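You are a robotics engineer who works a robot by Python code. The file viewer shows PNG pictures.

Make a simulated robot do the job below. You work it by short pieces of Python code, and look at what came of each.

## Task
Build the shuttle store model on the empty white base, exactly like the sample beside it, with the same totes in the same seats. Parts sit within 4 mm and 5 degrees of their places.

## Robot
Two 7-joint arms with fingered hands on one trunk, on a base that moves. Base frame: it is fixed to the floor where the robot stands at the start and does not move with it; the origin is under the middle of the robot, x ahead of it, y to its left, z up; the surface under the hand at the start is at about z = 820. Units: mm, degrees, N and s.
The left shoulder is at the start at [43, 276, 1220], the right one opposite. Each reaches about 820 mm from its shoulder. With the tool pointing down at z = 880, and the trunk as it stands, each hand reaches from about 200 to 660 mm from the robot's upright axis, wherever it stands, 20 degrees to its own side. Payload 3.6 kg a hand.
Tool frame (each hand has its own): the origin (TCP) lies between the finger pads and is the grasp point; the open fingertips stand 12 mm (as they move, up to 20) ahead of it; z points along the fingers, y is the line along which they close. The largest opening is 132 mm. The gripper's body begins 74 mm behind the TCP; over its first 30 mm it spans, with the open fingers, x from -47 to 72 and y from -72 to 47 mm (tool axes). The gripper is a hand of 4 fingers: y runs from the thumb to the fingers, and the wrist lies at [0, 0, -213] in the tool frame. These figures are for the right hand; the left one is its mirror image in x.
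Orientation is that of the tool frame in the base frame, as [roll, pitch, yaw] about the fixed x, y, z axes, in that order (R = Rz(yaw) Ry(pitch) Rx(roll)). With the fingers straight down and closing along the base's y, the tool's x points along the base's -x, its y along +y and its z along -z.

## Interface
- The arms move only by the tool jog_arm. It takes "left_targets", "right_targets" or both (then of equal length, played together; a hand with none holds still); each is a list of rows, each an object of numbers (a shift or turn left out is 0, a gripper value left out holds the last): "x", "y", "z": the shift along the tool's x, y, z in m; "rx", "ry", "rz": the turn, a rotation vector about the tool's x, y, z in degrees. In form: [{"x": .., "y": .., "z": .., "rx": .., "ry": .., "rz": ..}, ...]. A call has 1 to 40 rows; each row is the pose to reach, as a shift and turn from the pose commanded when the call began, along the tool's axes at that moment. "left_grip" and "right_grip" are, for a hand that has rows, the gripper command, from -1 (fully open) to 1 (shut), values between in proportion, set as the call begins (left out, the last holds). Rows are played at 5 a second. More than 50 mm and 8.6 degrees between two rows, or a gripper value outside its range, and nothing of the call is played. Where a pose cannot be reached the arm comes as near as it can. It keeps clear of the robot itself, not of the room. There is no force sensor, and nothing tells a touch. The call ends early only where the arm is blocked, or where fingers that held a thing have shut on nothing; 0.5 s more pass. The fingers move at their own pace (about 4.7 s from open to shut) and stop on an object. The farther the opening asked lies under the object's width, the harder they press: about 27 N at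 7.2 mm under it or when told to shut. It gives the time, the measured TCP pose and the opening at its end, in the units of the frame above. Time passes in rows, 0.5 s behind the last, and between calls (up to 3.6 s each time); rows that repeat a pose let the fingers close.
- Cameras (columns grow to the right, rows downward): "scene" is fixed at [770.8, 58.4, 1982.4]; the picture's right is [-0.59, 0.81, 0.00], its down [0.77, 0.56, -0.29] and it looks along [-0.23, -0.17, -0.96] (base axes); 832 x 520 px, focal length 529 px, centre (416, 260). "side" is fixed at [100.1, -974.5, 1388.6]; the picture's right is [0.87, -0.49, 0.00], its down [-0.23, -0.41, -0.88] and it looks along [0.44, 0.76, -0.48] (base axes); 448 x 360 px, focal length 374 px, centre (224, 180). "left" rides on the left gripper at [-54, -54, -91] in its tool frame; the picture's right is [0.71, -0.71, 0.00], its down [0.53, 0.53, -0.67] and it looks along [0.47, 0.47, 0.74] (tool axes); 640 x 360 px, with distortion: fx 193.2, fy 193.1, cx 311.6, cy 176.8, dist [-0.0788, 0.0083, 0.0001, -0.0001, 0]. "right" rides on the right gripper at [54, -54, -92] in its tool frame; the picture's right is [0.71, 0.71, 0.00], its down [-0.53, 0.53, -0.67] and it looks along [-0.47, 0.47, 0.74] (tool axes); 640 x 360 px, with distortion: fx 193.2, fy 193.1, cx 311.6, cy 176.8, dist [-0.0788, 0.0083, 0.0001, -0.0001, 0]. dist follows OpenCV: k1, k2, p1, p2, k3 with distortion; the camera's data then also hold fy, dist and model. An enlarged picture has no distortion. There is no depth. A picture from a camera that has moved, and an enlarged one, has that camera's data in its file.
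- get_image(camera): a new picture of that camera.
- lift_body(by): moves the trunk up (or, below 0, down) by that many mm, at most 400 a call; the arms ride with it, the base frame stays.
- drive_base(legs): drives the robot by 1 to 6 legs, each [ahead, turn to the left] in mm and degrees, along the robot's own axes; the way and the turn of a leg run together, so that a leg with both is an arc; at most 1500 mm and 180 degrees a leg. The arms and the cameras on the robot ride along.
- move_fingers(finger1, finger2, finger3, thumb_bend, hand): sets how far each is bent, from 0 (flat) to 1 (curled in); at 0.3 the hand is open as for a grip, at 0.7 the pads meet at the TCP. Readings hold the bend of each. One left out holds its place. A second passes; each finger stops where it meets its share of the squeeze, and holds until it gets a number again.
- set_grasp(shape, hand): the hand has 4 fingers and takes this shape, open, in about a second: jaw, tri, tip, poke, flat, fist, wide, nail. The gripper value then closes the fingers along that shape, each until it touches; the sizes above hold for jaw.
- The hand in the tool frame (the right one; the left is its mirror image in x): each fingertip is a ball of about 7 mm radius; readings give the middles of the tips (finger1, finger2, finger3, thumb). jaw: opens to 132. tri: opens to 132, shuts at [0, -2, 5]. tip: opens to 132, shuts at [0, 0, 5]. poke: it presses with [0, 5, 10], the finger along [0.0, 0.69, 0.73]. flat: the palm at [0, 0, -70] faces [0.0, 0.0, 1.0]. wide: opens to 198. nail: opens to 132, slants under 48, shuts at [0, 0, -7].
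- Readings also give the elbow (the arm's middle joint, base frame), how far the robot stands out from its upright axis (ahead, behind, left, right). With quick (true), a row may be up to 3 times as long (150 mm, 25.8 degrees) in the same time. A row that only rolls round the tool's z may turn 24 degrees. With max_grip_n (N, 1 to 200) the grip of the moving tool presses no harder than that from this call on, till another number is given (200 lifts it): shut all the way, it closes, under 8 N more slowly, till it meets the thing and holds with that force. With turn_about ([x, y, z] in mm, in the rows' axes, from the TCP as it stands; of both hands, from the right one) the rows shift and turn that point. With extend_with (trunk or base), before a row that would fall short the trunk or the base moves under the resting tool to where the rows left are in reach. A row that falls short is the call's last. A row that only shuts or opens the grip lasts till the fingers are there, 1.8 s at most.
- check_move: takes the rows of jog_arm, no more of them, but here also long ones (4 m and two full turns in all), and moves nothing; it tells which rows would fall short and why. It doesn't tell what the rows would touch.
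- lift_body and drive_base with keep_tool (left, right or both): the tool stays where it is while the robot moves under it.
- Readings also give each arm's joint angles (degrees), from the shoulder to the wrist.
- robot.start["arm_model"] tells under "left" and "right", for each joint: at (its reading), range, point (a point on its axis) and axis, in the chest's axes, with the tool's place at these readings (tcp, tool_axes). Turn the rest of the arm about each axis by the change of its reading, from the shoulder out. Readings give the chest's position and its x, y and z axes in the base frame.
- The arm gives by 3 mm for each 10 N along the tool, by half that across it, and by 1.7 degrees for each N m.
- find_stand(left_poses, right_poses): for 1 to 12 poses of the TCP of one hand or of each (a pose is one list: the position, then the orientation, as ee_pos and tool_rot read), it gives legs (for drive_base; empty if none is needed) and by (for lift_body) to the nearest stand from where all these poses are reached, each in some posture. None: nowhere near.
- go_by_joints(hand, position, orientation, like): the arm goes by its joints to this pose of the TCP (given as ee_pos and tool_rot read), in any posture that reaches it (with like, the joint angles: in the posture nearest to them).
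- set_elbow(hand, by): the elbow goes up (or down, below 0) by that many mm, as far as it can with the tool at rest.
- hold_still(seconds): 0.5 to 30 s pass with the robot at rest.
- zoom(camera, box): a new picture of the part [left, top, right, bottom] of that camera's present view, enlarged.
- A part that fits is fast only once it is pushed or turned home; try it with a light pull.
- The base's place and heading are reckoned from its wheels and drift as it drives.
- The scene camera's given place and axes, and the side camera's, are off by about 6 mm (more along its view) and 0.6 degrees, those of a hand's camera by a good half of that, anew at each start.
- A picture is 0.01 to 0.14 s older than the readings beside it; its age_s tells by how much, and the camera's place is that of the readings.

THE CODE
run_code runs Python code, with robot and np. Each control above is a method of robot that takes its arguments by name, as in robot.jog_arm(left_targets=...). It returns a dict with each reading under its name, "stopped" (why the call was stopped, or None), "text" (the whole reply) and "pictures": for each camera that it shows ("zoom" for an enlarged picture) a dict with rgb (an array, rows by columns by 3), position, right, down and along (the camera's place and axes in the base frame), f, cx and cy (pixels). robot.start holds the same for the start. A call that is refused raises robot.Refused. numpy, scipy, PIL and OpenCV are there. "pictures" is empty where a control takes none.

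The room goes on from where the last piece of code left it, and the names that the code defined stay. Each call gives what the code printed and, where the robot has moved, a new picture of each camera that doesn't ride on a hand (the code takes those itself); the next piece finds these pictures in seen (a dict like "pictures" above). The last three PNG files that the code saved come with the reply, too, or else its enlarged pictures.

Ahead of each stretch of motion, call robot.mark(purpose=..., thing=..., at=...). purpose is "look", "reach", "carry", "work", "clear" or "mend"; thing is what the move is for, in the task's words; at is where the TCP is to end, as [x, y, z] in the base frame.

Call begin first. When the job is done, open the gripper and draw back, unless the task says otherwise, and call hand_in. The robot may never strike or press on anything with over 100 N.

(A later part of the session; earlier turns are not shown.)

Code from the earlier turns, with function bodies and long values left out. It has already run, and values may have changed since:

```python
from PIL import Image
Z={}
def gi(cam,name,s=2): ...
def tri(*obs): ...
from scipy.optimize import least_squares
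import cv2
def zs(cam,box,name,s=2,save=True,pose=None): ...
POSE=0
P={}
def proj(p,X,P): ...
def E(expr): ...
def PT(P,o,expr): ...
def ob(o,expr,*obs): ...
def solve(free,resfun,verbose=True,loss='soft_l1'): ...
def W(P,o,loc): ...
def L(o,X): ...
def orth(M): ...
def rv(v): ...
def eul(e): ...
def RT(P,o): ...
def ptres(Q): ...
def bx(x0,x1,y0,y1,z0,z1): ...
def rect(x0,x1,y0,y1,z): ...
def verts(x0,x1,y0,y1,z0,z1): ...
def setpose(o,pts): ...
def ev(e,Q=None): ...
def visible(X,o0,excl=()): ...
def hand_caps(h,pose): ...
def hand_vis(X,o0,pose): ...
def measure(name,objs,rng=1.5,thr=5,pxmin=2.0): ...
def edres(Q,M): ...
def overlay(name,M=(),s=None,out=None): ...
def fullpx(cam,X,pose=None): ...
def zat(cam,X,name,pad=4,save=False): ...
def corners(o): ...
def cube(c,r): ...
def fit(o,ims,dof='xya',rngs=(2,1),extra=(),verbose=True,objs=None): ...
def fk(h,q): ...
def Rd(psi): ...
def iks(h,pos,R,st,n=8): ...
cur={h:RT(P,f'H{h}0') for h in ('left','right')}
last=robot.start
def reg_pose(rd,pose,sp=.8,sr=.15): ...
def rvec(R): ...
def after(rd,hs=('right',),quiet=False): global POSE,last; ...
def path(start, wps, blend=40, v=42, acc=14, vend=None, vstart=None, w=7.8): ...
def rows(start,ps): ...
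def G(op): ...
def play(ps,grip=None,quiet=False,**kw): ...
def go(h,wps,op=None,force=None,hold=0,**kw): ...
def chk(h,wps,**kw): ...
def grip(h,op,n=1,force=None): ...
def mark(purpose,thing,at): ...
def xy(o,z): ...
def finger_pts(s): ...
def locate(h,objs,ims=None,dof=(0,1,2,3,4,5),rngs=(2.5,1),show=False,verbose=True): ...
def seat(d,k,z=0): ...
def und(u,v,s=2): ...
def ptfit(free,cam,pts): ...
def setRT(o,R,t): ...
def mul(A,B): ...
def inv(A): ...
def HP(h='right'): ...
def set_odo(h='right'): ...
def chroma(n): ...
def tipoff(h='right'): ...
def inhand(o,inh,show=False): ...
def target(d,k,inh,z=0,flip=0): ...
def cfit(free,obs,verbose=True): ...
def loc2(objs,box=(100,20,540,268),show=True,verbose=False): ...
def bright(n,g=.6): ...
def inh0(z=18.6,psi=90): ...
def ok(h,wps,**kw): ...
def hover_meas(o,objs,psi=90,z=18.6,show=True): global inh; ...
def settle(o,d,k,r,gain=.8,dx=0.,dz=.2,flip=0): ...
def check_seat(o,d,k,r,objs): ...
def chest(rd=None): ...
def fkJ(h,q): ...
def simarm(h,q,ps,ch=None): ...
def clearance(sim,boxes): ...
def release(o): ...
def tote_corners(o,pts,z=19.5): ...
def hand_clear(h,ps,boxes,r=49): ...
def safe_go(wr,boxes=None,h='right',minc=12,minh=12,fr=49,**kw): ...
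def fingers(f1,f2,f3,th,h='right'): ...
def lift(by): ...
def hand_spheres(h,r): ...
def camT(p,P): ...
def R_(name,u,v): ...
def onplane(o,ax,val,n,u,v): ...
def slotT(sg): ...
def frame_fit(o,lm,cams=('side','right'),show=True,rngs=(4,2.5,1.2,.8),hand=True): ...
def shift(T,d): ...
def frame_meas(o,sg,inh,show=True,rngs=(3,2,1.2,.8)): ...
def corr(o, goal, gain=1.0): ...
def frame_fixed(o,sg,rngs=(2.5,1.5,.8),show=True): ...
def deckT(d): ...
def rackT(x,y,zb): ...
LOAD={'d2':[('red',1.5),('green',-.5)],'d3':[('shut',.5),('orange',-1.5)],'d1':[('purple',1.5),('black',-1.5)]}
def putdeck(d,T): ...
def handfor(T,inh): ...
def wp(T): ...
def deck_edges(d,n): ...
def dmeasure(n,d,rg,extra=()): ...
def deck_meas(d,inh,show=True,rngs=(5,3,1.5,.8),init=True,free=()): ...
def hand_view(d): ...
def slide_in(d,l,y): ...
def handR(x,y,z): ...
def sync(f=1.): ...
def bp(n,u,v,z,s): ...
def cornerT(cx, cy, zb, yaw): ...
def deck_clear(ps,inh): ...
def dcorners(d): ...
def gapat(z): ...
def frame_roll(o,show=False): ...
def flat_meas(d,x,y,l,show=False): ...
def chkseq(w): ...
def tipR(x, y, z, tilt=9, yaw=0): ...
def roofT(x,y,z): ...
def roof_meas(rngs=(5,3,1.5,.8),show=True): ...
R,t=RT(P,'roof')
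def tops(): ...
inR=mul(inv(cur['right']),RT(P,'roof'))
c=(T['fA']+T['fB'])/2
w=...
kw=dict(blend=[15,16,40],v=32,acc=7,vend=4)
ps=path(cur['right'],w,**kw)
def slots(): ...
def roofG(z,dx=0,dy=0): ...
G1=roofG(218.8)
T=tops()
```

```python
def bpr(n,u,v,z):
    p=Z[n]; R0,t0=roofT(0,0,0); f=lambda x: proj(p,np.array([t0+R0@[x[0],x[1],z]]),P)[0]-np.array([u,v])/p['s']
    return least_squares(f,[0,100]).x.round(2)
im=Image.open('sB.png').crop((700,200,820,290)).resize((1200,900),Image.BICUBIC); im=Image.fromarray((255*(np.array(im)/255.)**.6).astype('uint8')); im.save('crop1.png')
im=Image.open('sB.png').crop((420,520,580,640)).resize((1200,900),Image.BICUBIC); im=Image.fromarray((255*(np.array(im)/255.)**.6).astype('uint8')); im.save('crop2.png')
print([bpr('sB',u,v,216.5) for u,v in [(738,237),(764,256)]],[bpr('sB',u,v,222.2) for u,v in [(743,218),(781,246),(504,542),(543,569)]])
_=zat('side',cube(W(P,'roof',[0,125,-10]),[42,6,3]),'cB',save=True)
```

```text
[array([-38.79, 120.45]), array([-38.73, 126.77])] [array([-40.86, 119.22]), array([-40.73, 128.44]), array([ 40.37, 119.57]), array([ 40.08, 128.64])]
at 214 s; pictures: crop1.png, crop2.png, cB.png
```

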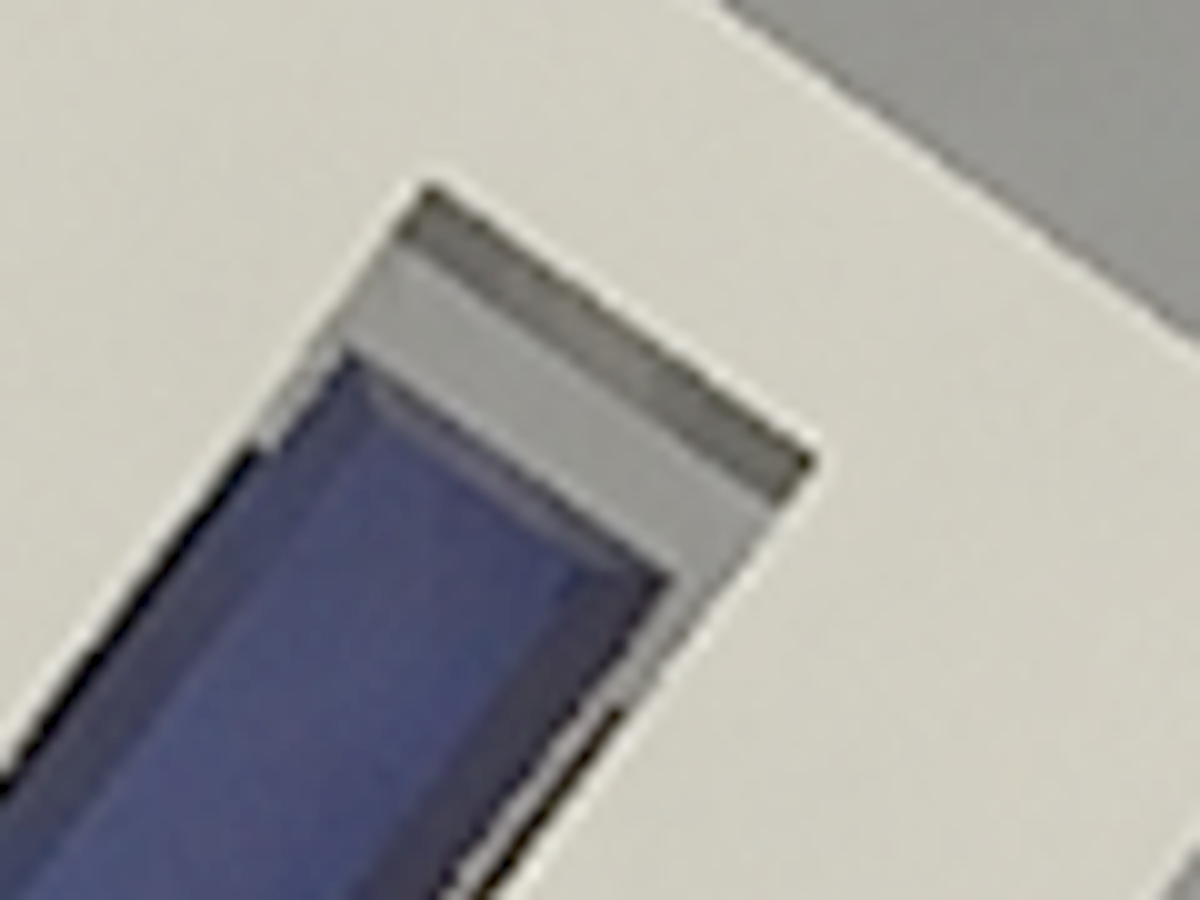

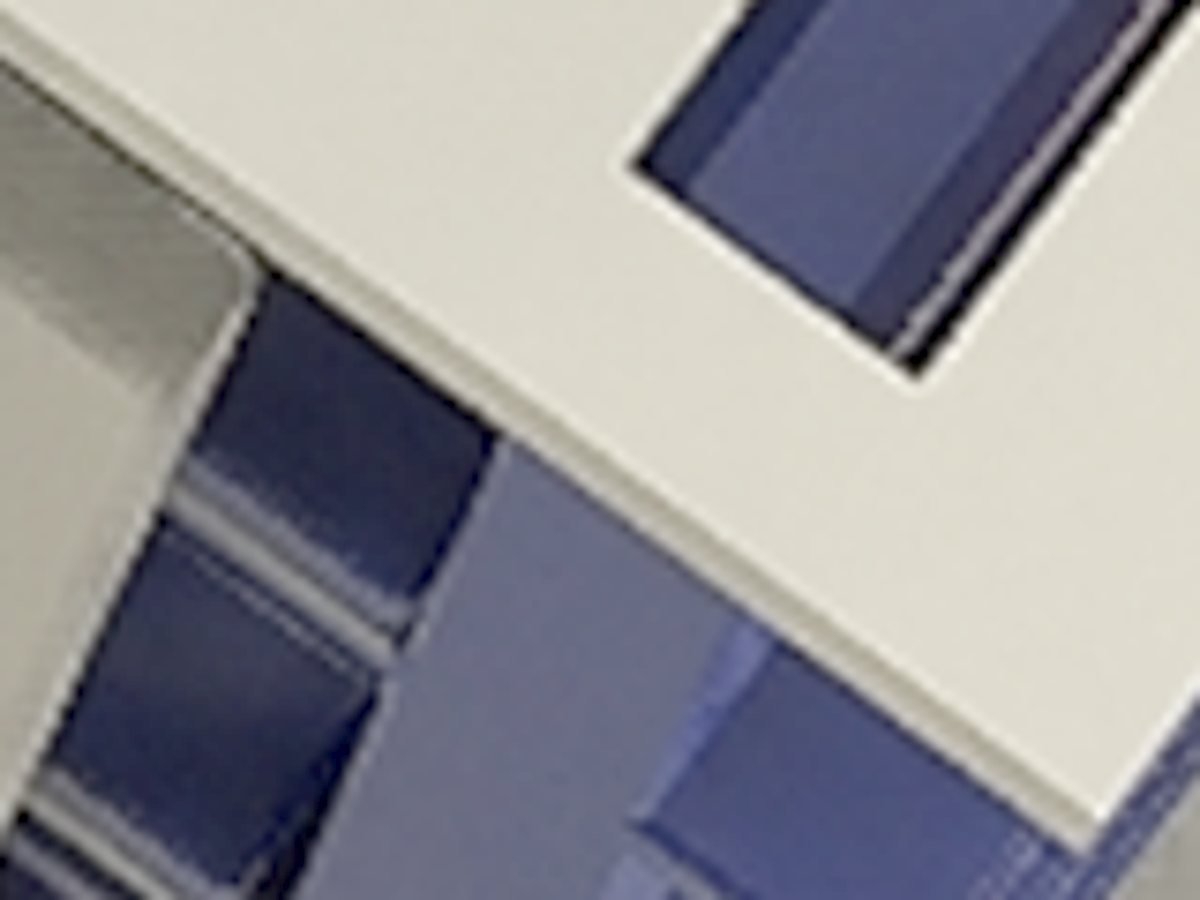

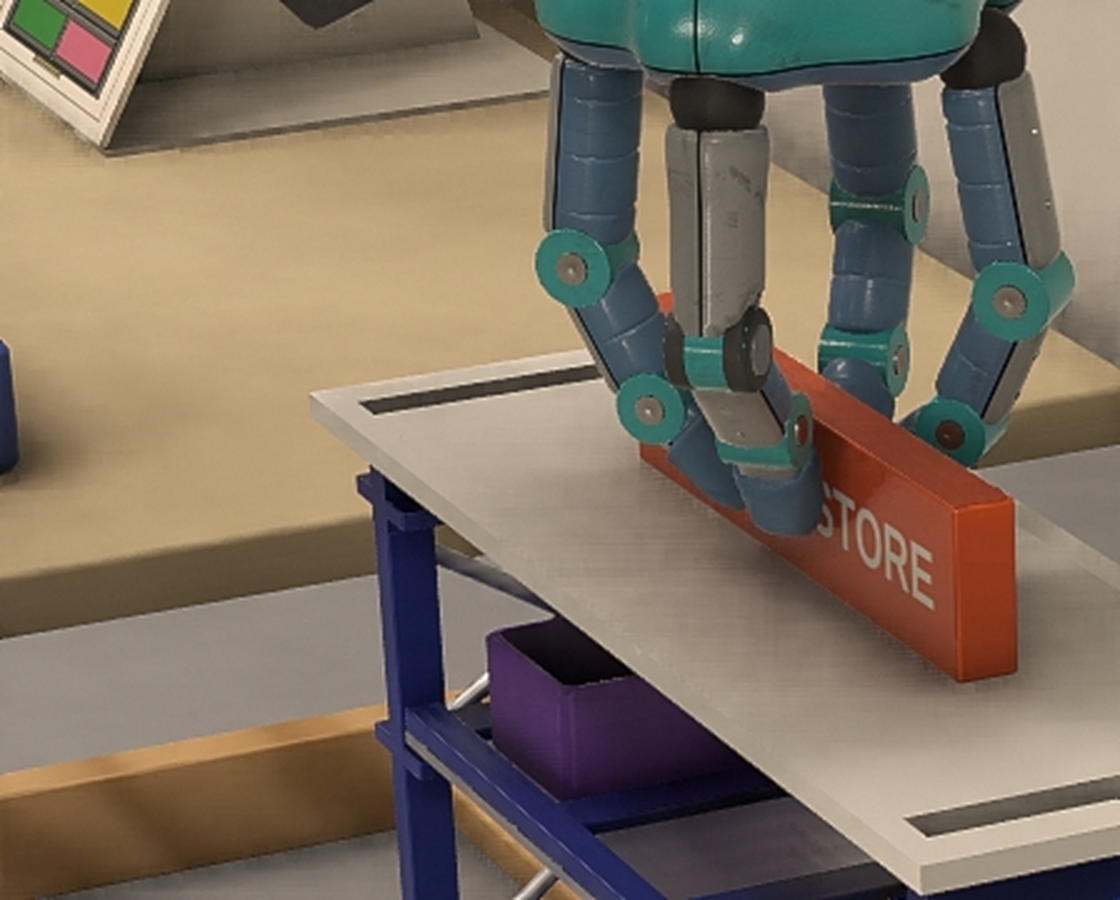

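```python
c=(T['fA']+T['fB'])/2
G0=roofG(217.2,dy=.15);G1=roofG(212.5,dy=.15)
go('right',[wp(corr('roof',G0)),wp(corr('roof',G1))],blend=[.3],v=1.6,acc=1.5,vend=1.2)
setRT('roof',*G1); e=roof_meas(rngs=(6,4,2.5,1.5,.8),show=True); slots()
frame_roll('fA');frame_roll('fB'); T=tops()
```

```text
[95] t=215.3 right at [ 521.6  -91.8 1061.3] err [ 1.5 -1.6  0.7] [ 0.07 -0.1   0.26] gap 19.0 elbow [556.7, -293.7, 1474.8] q [76, 104, -120, 138, -117, 48, -114]
  roof in rack [  0.59   0.66 213.87] [0.14 0.05 0.21] n 51 med 0.42
  slots [[1.04, -124.34, 213.55], [0.14, 125.66, 214.18]]
fA_r=-0.26(0.03) fA_p=0.05(0.03)
  n 28 rms 1.4 med 0.62
fB_r=0.05(0.03) fB_p=0.22(0.03)
  n 15 rms 0.96 med 0.51
  tops {'fA': [0.47, -123.87, 215.05], 'fB': [-0.02, 124.63, 215.11]}
at 215 s; pictures: scene, side, rfside-1_95_o.png, rfscene1_95_o.png
```

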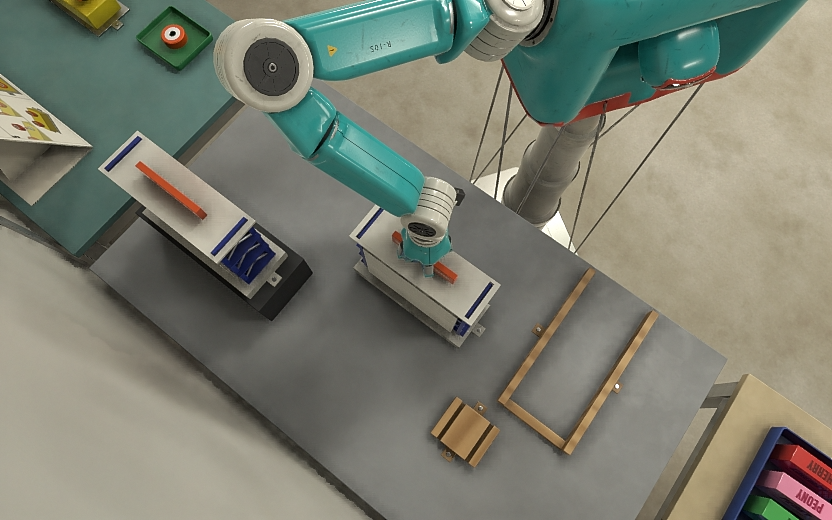

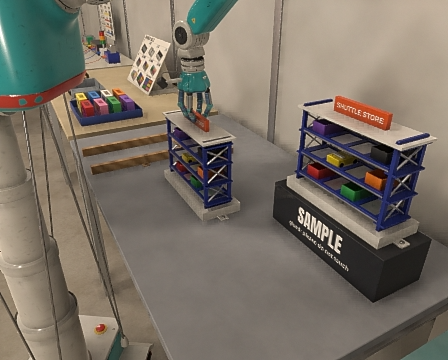

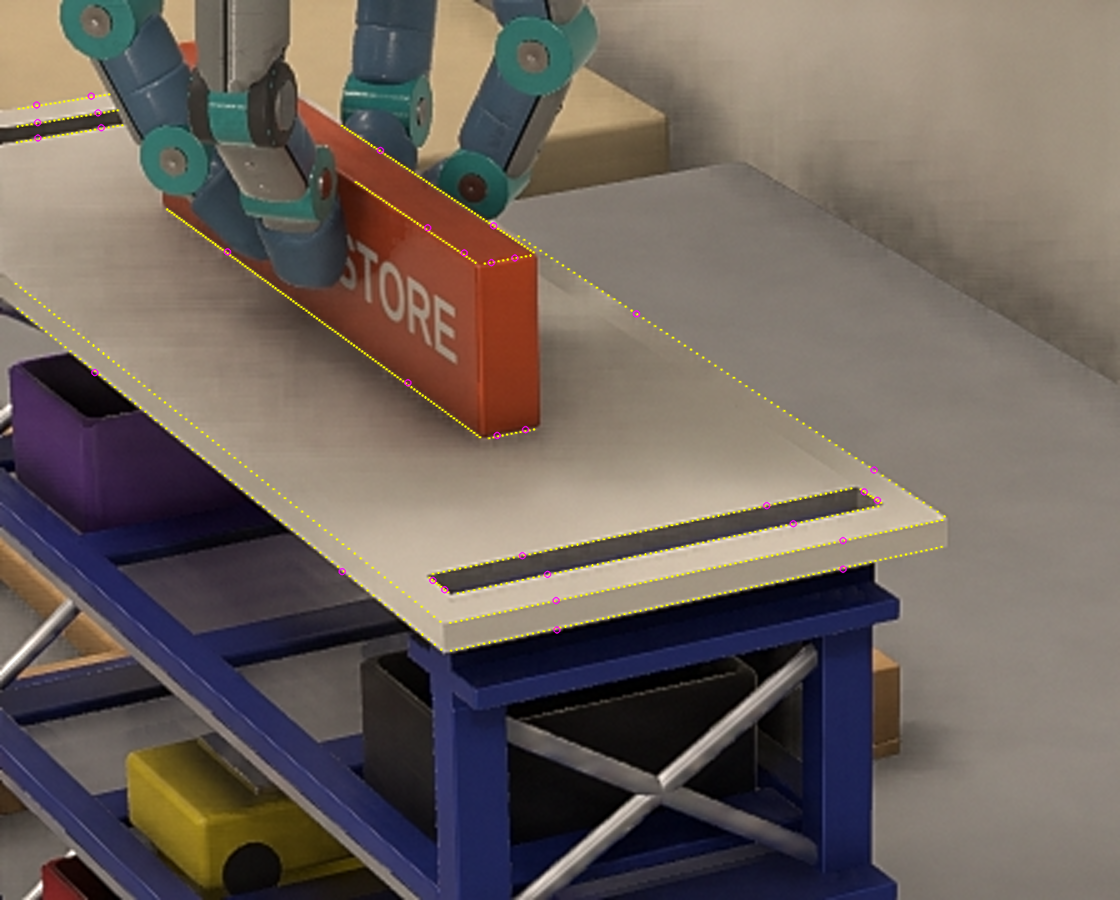

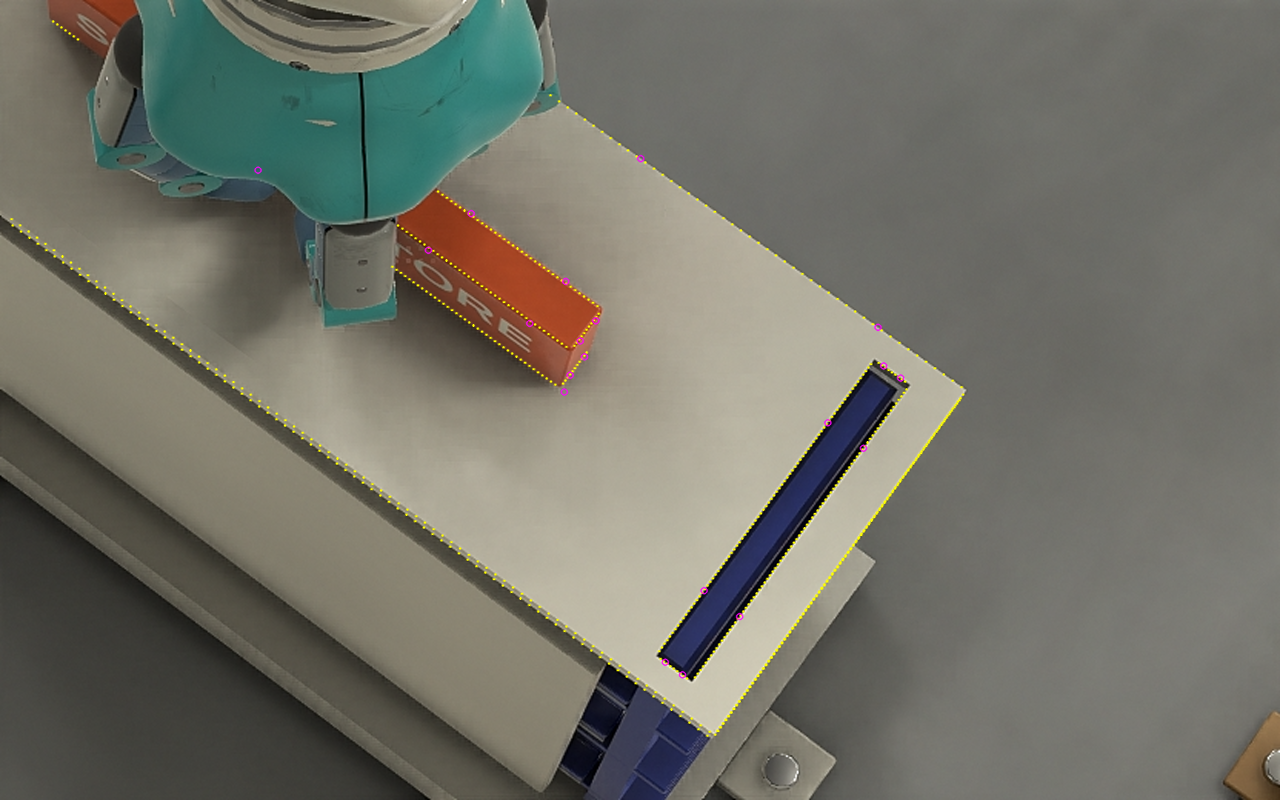

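```python
c=np.array([.35,0.,0]); G1=roofG(P['l4']-.9)
go('right',[wp(corr('roof',G1))],v=2.4,acc=1.5,vend=1.)
setRT('roof',*roofG(P['l4']+.3)); e=roof_meas(rngs=(6,4,2.5,1.5,.8),show=True); slots()
frame_roll('fA');frame_roll('fB'); T=tops(); print(last['right_fingertips'])
```

```text
[96] t=217.0 right at [ 522.5  -92.7 1051.7] err [ 2.6 -1.9  1.4] [ 0.35 -0.21  0.36] gap 19.3 elbow [561.4, -287.7, 1473.3] q [74, 102, -120, 137, -119, 47, -112]
  roof in rack [  0.35  -0.19 204.57] [ 0.04 -0.01  0.14] n 42 med 0.8
  slots [[0.64, -125.19, 204.49], [0.05, 124.81, 204.66]]
fA_r=-0.04(0.04) fA_p=0.07(0.03)
  n 25 rms 1.26 med 0.51
fB_r=0.16(0.03) fB_p=0.22(0.03)
  n 15 rms 0.69 med 0.55
  tops {'fA': [0.53, -124.7, 215.06], 'fB': [-0.04, 124.23, 215.11]}
[[14.3, 0.2, 3.7], [0.0, 13.9, 4.2], [-14.4, 0.4, 3.4], [-0.6, -13.4, 4.3]]
at 217 s; pictures: scene, side, rfside-1_96_o.png, rfscene1_96_o.png
```

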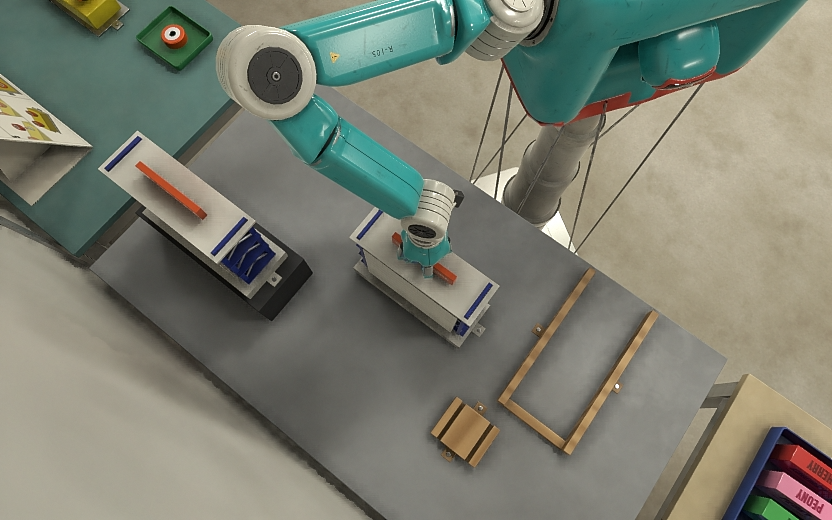

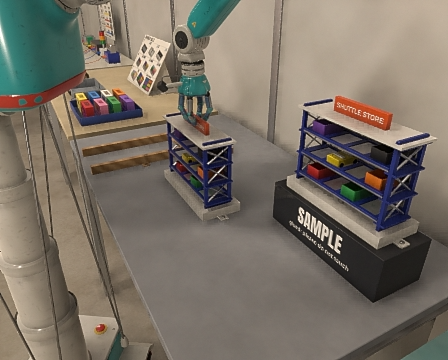

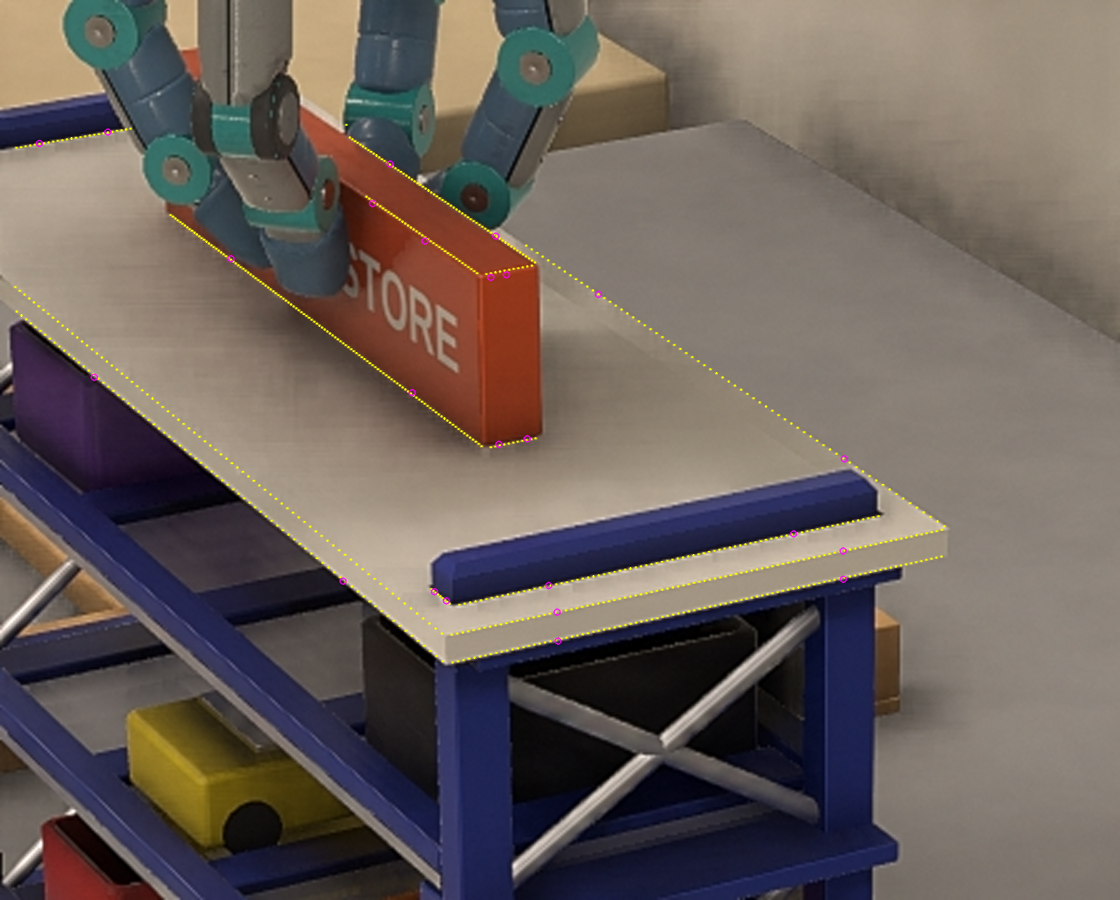

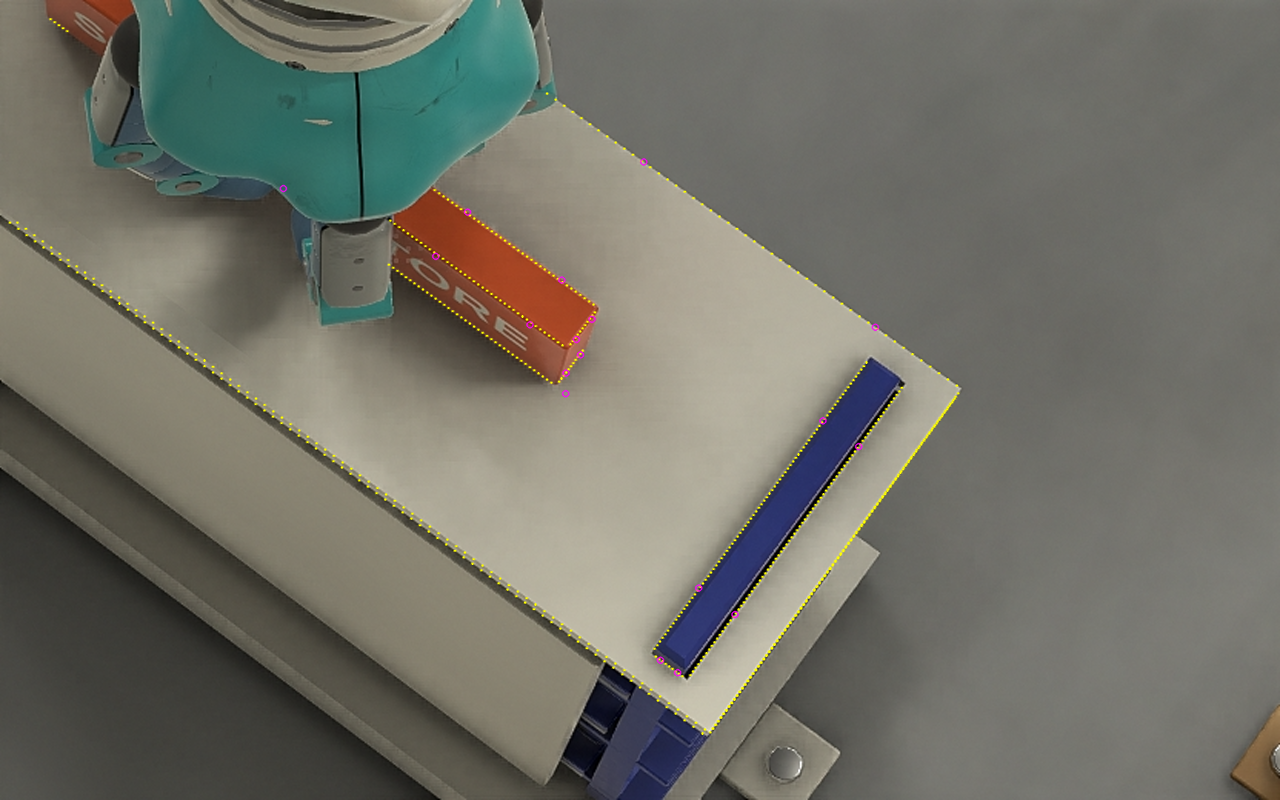

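```python
R,t=cur['right']
end=np.array([385,185,1125.])
w=[(t+[0,0,46],R),(np.array([498,15,1108.]),None),(end,R)]
kw=dict(blend=[12,50],v=36,acc=8,vend=8)
s=ok('right',w,**kw); print(s); assert s.startswith('OK')
mark('clear','roof and finished model',end)
grip('right',52)
safe_go(w,op=132,fr=73,minh=8,**kw)
e=roof_meas(rngs=(4,2.5,1.5,.8),show=False)
frame_roll('fA');frame_roll('fB'); T=tops()
zat('side',cube(W(P,'base',[0,0,120]),[60,150,125]),'fin1',save=True); _=zat('side',cube(W(P,'smp',[0,0,120]),[60,150,125]),'fin2',save=True); _=gi('right','fin3',2)
```

```text
OK 15
[97] t=218.4 right at [ 522.4  -92.8 1051.3] err [ 2.5 -2.   1. ] [ 0.21 -0.21  0.26] gap 52.9 elbow [560.0, -286.3, 1471.6] q [74, 102, -120, 137, -120, 46, -112]
   tips [[32.5, 0.4, 5.1], [0.1, 32.3, 5.4], [-32.0, -0.4, 5.3], [-0.3, -33.5, 4.9]] [0.54, 0.54, 0.54, 0.54]
  check OK 15 (204, 'fA', 0, [562.0, -293.0, 1472.0]) (np.float64(34.2), 'wall', 0, 16)
[98] t=222.3 right at [ 386.   183.2 1126.7] err [ 1.  -1.8  1.7] [ 0.21 -0.21  0.26] gap 131.4 elbow [554.2, 0.3, 1471.4] q [94, 50, -102, 120, -92, 64, -83]
  roof in rack [  0.25   0.66 204.55] [-0.03 -0.05  0.12] n 43 med 0.75
fA_r=-0.27(0.04) fA_p=0.04(0.03)
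  n 26 rms 1.4 med 0.59
fB_r=-0.05(0.03) fB_p=0.17(0.03)
  n 17 rms 1.25 med 0.47
  tops {'fA': [0.45, -123.81, 215.05], 'fB': [-0.21, 125.0, 215.11]}
at 222 s; pictures: scene, side, fin1.png, fin2.png, fin3.png
```

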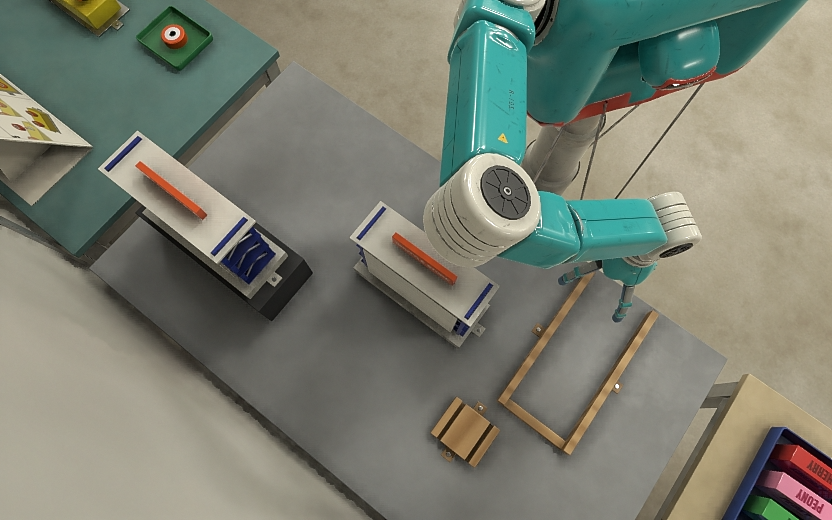

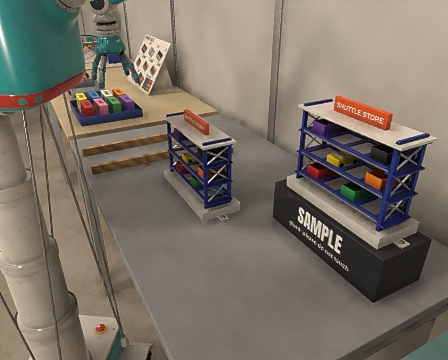

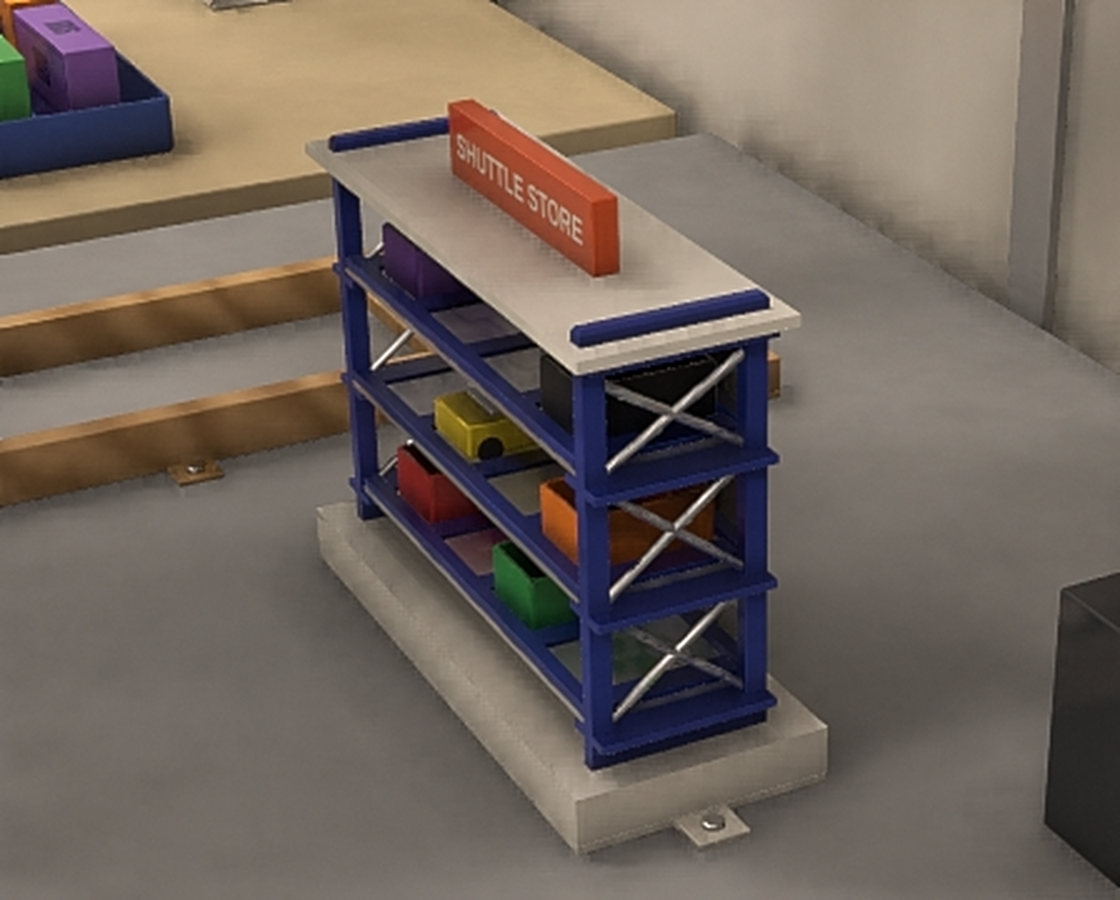

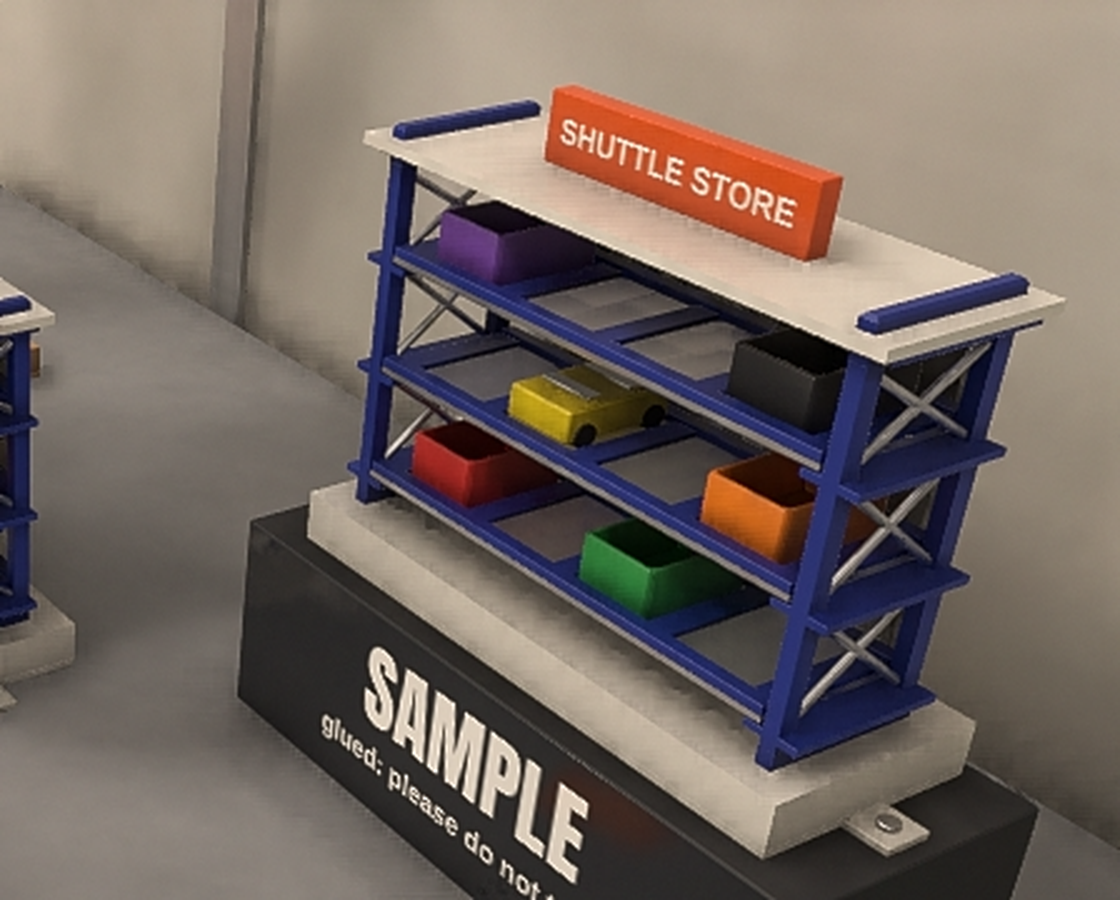

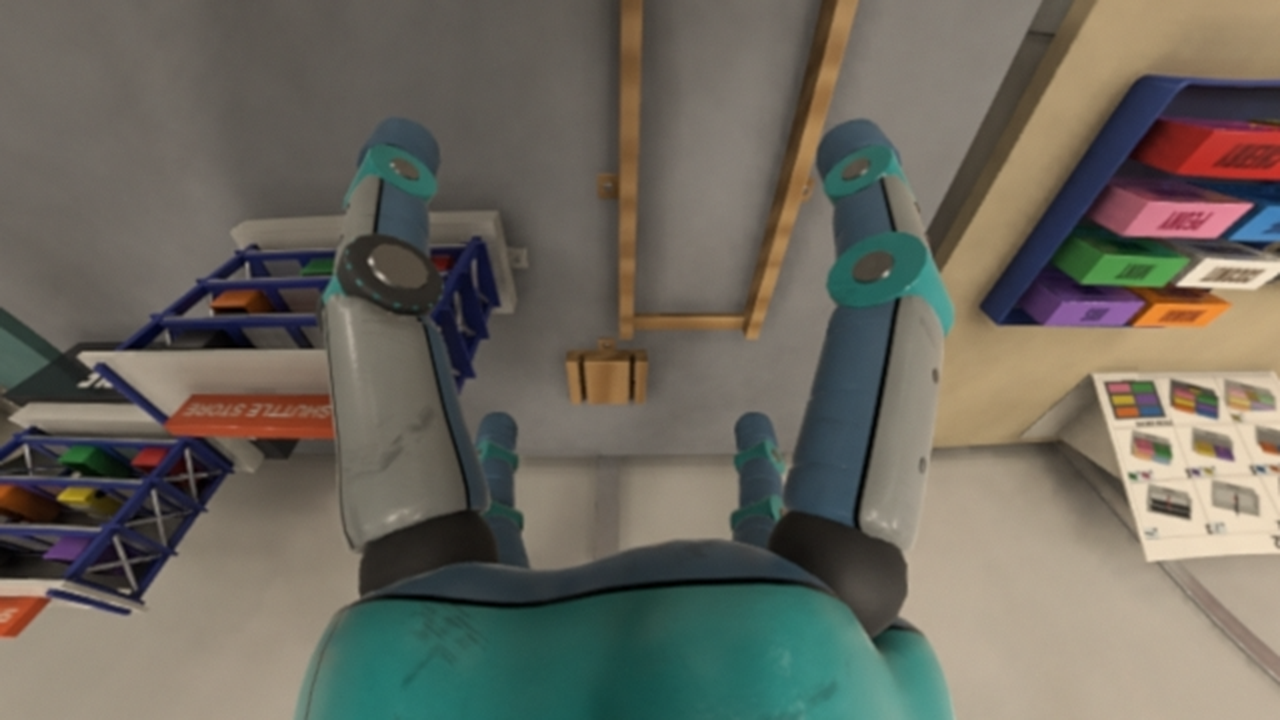

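```python
R0,t0=roofT(0,0,0)
for d,lv,x,y in (('d2','l1',.97,-.8),('d3','l2',-.4,-.5),('d1','l3',.7,.8)):
    putdeck(d,rackT(x,y,P[lv]))
ims=[]
for i,(yy,zz) in enumerate([(60,70),(-60,70),(60,140),(-60,140)]):
    n=f'F{i}'; zat('side',cube(W(P,'base',[-10,yy,zz]),[30,40,25]),n); Z[n]['rgb']=(255*(Z[n]['rgb']/255.)**.7).astype('uint8'); ims.append(n)
for d in ('d2','d3','d1'):
    for rg in (3,1.5,.8):
        M=[m for n in ims for m in dmeasure(n,d,rg)]; solve([f'{d}_{k}' for k in 'xya'],lambda Q:edres(Q,M),False)
    print(d,((RT(P,d)[1]-t0)@R0)[:2].round(1),round(P[d+'_a']-P['base_a'],2),len(M))
    for o,k in LOAD[d]:
        M=fit(o,ims,dof='xya',rngs=(4,2.5,1.5,.8),verbose=False)
        print('   ',o,(((RT(P,o)[1]-t0)@R0)[:2]-[0,k*P['stP']]).round(1),round(P[o+'_a']-P['base_a'],2),len(M),np.median(abs(edres(P,M))).round(2))
for n in ims[:3]:
    M=measure(n,['red','green','orange','shut','purple','black'],.8); overlay(n,())
```

```text
d2 [0.3 0. ] 0.86 21
    red [ 2.1 -0.8] 0.56 4 0.66
    green [ 1.7 -0.8] 0.58 3 0.09
d3 [0.6 0.2] 0.3 34
numpy/_core/fromnumeric.py:3860: RuntimeWarning: Mean of empty slice.
  return _methods._mean(a, axis=axis, dtype=dtype,
numpy/_core/_methods.py:144: RuntimeWarning: invalid value encountered in scalar divide
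  ret = ret.dtype.type(ret / rcount)
    shut [ 3.8 -0.5] 0.24 0 nan
    orange [-0.4 -0.5] 1.75 4 0.2
d1 [1.6 1.4] -0.15 28
    purple [0.7 0.8] 0.0 0 nan
    black [0.7 0.8] 0.0 0 nan
at 222 s; pictures: F0_o.png, F1_o.png, F2_o.png
```

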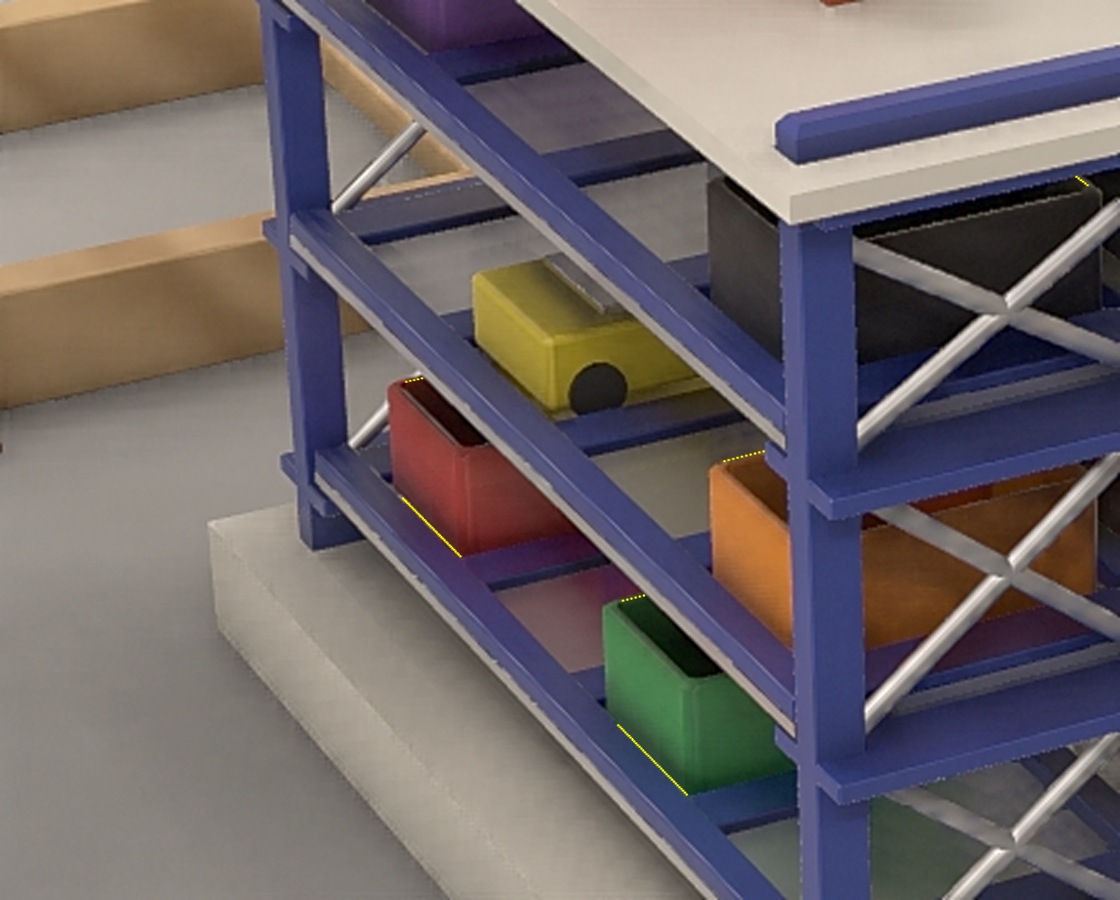

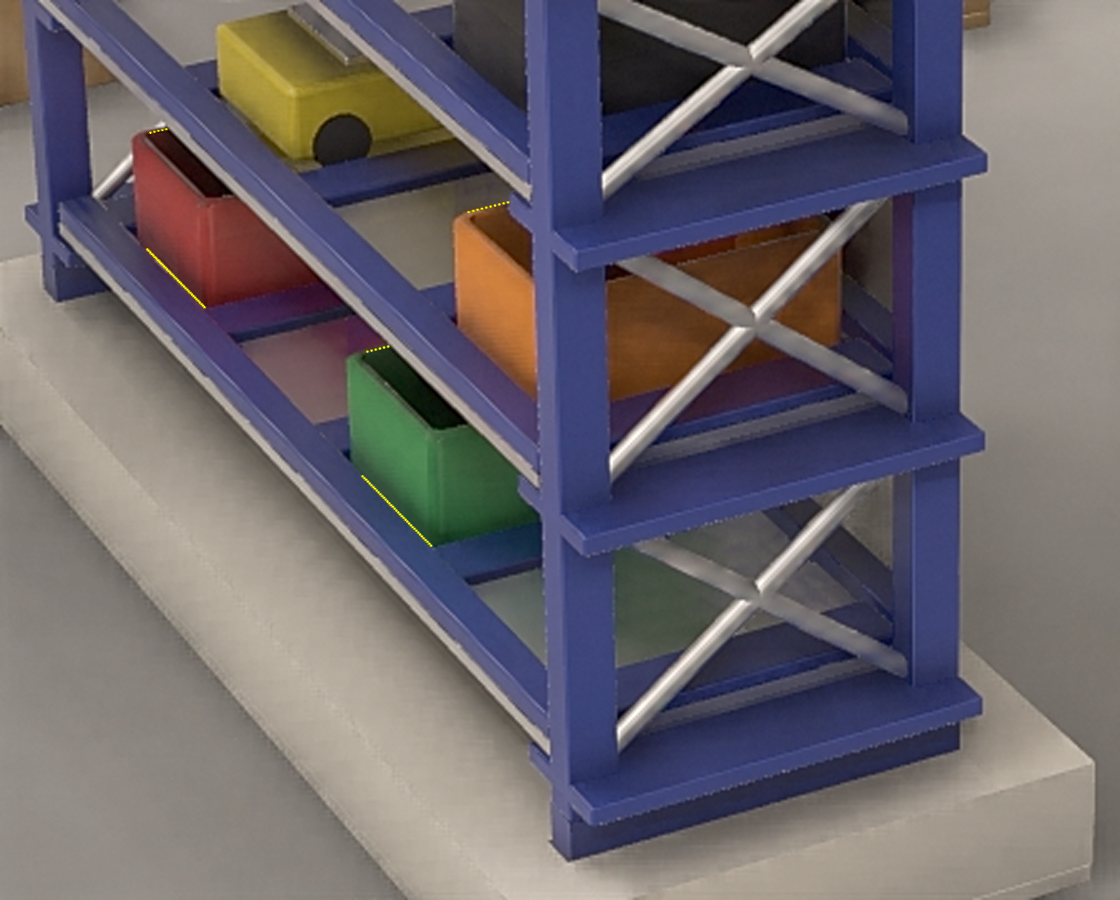

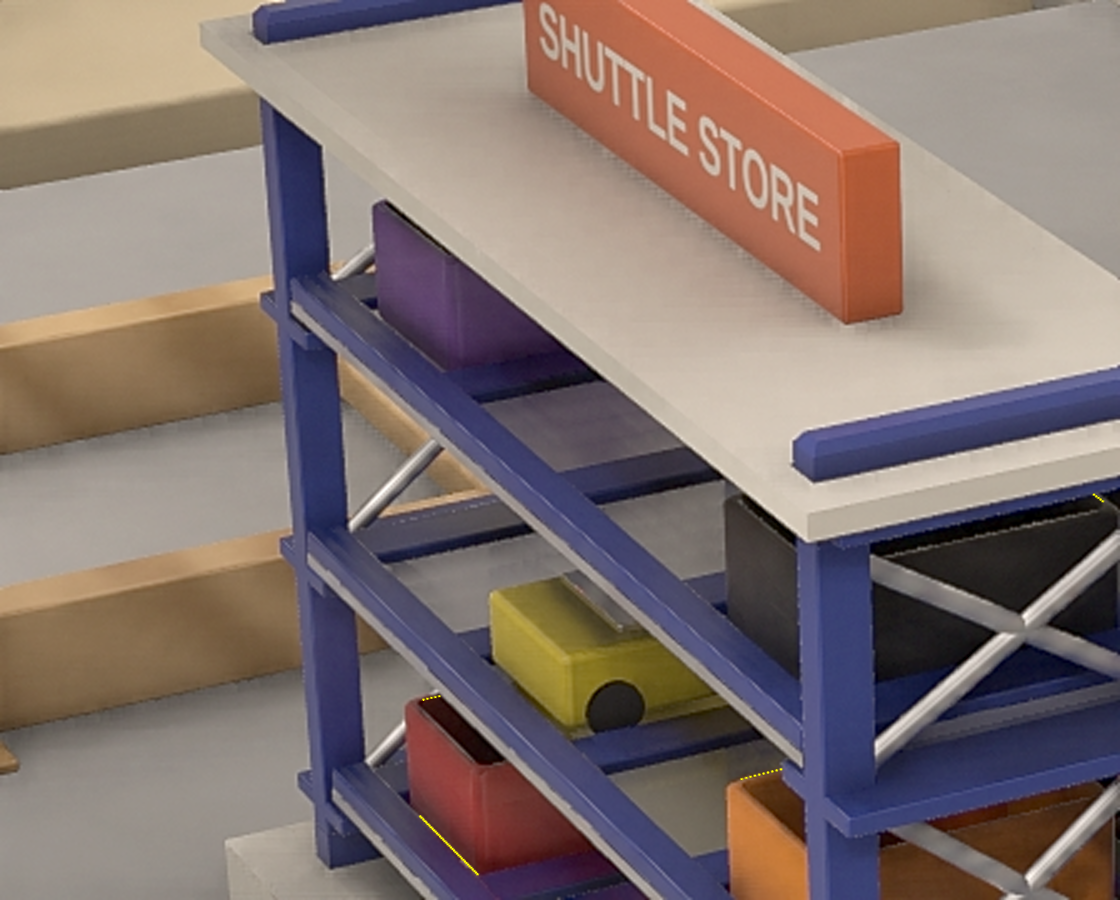

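```python
for n in ('F0','F2'):
    p=Z[n]; s=2.5; im=cv2.resize(p['rgb'],None,fx=s,fy=s,interpolation=cv2.INTER_CUBIC)
    for d,lv in (('d2','l1'),('d3','l2'),('d1','l3')):
        for o,k in LOAD[d]:
            a,b,h=(30,18.3,17.6) if o=='shut' else (29.6,19.6,24.5); z0=P[lv]+4
            X=np.array([[-a,b,0],[-a,b,h],[-a,-b,h],[-a,-b,0],[-a,-b,h],[-a+14,-b,h]])+[0,k*P['stP'],z0]
            uv=proj(p,X@R0.T+t0,P)*s
            cv2.polylines(im,[np.int32((uv-.5)*16)],False,(255,255,255),1,cv2.LINE_AA,4)
    Image.fromarray(im).save(n+'_nom.png')
for o,n,u,v,lv,k,(a,b,h) in [('shut','F0',551,337,'l2',.5,(30,18.3,17.6)),('red','F0',463,449,'l1',1.5,(29.6,19.6,24.5)),('green','F0',688,680,'l1',-.5,(29.6,19.6,24.5))]:
    print(o,(bpr(n,u,v,P[lv]+4+h)-[-a,k*P['stP']-b]).round(1))
for o,n,u,v,lv,k in [('black','F0',707,180,'l3',-1.5),('orange','F0',709,465,'l2',-1.5),('purple','F2',371,203,'l3',1.5)]:
    print(o,(bpr(n,u,v,P[lv]+28.5)-[-29.6,k*P['stP']+19.6]).round(1))
```

```text
shut [2.6 2.5]
red [4.  2.9]
green [3.  2.8]
black [ 2.1 -0.4]
orange [-0.1 -1.4]
purple [ 2.2 -0.3]
at 222 s; pictures: F0_nom.png, F2_nom.png
```

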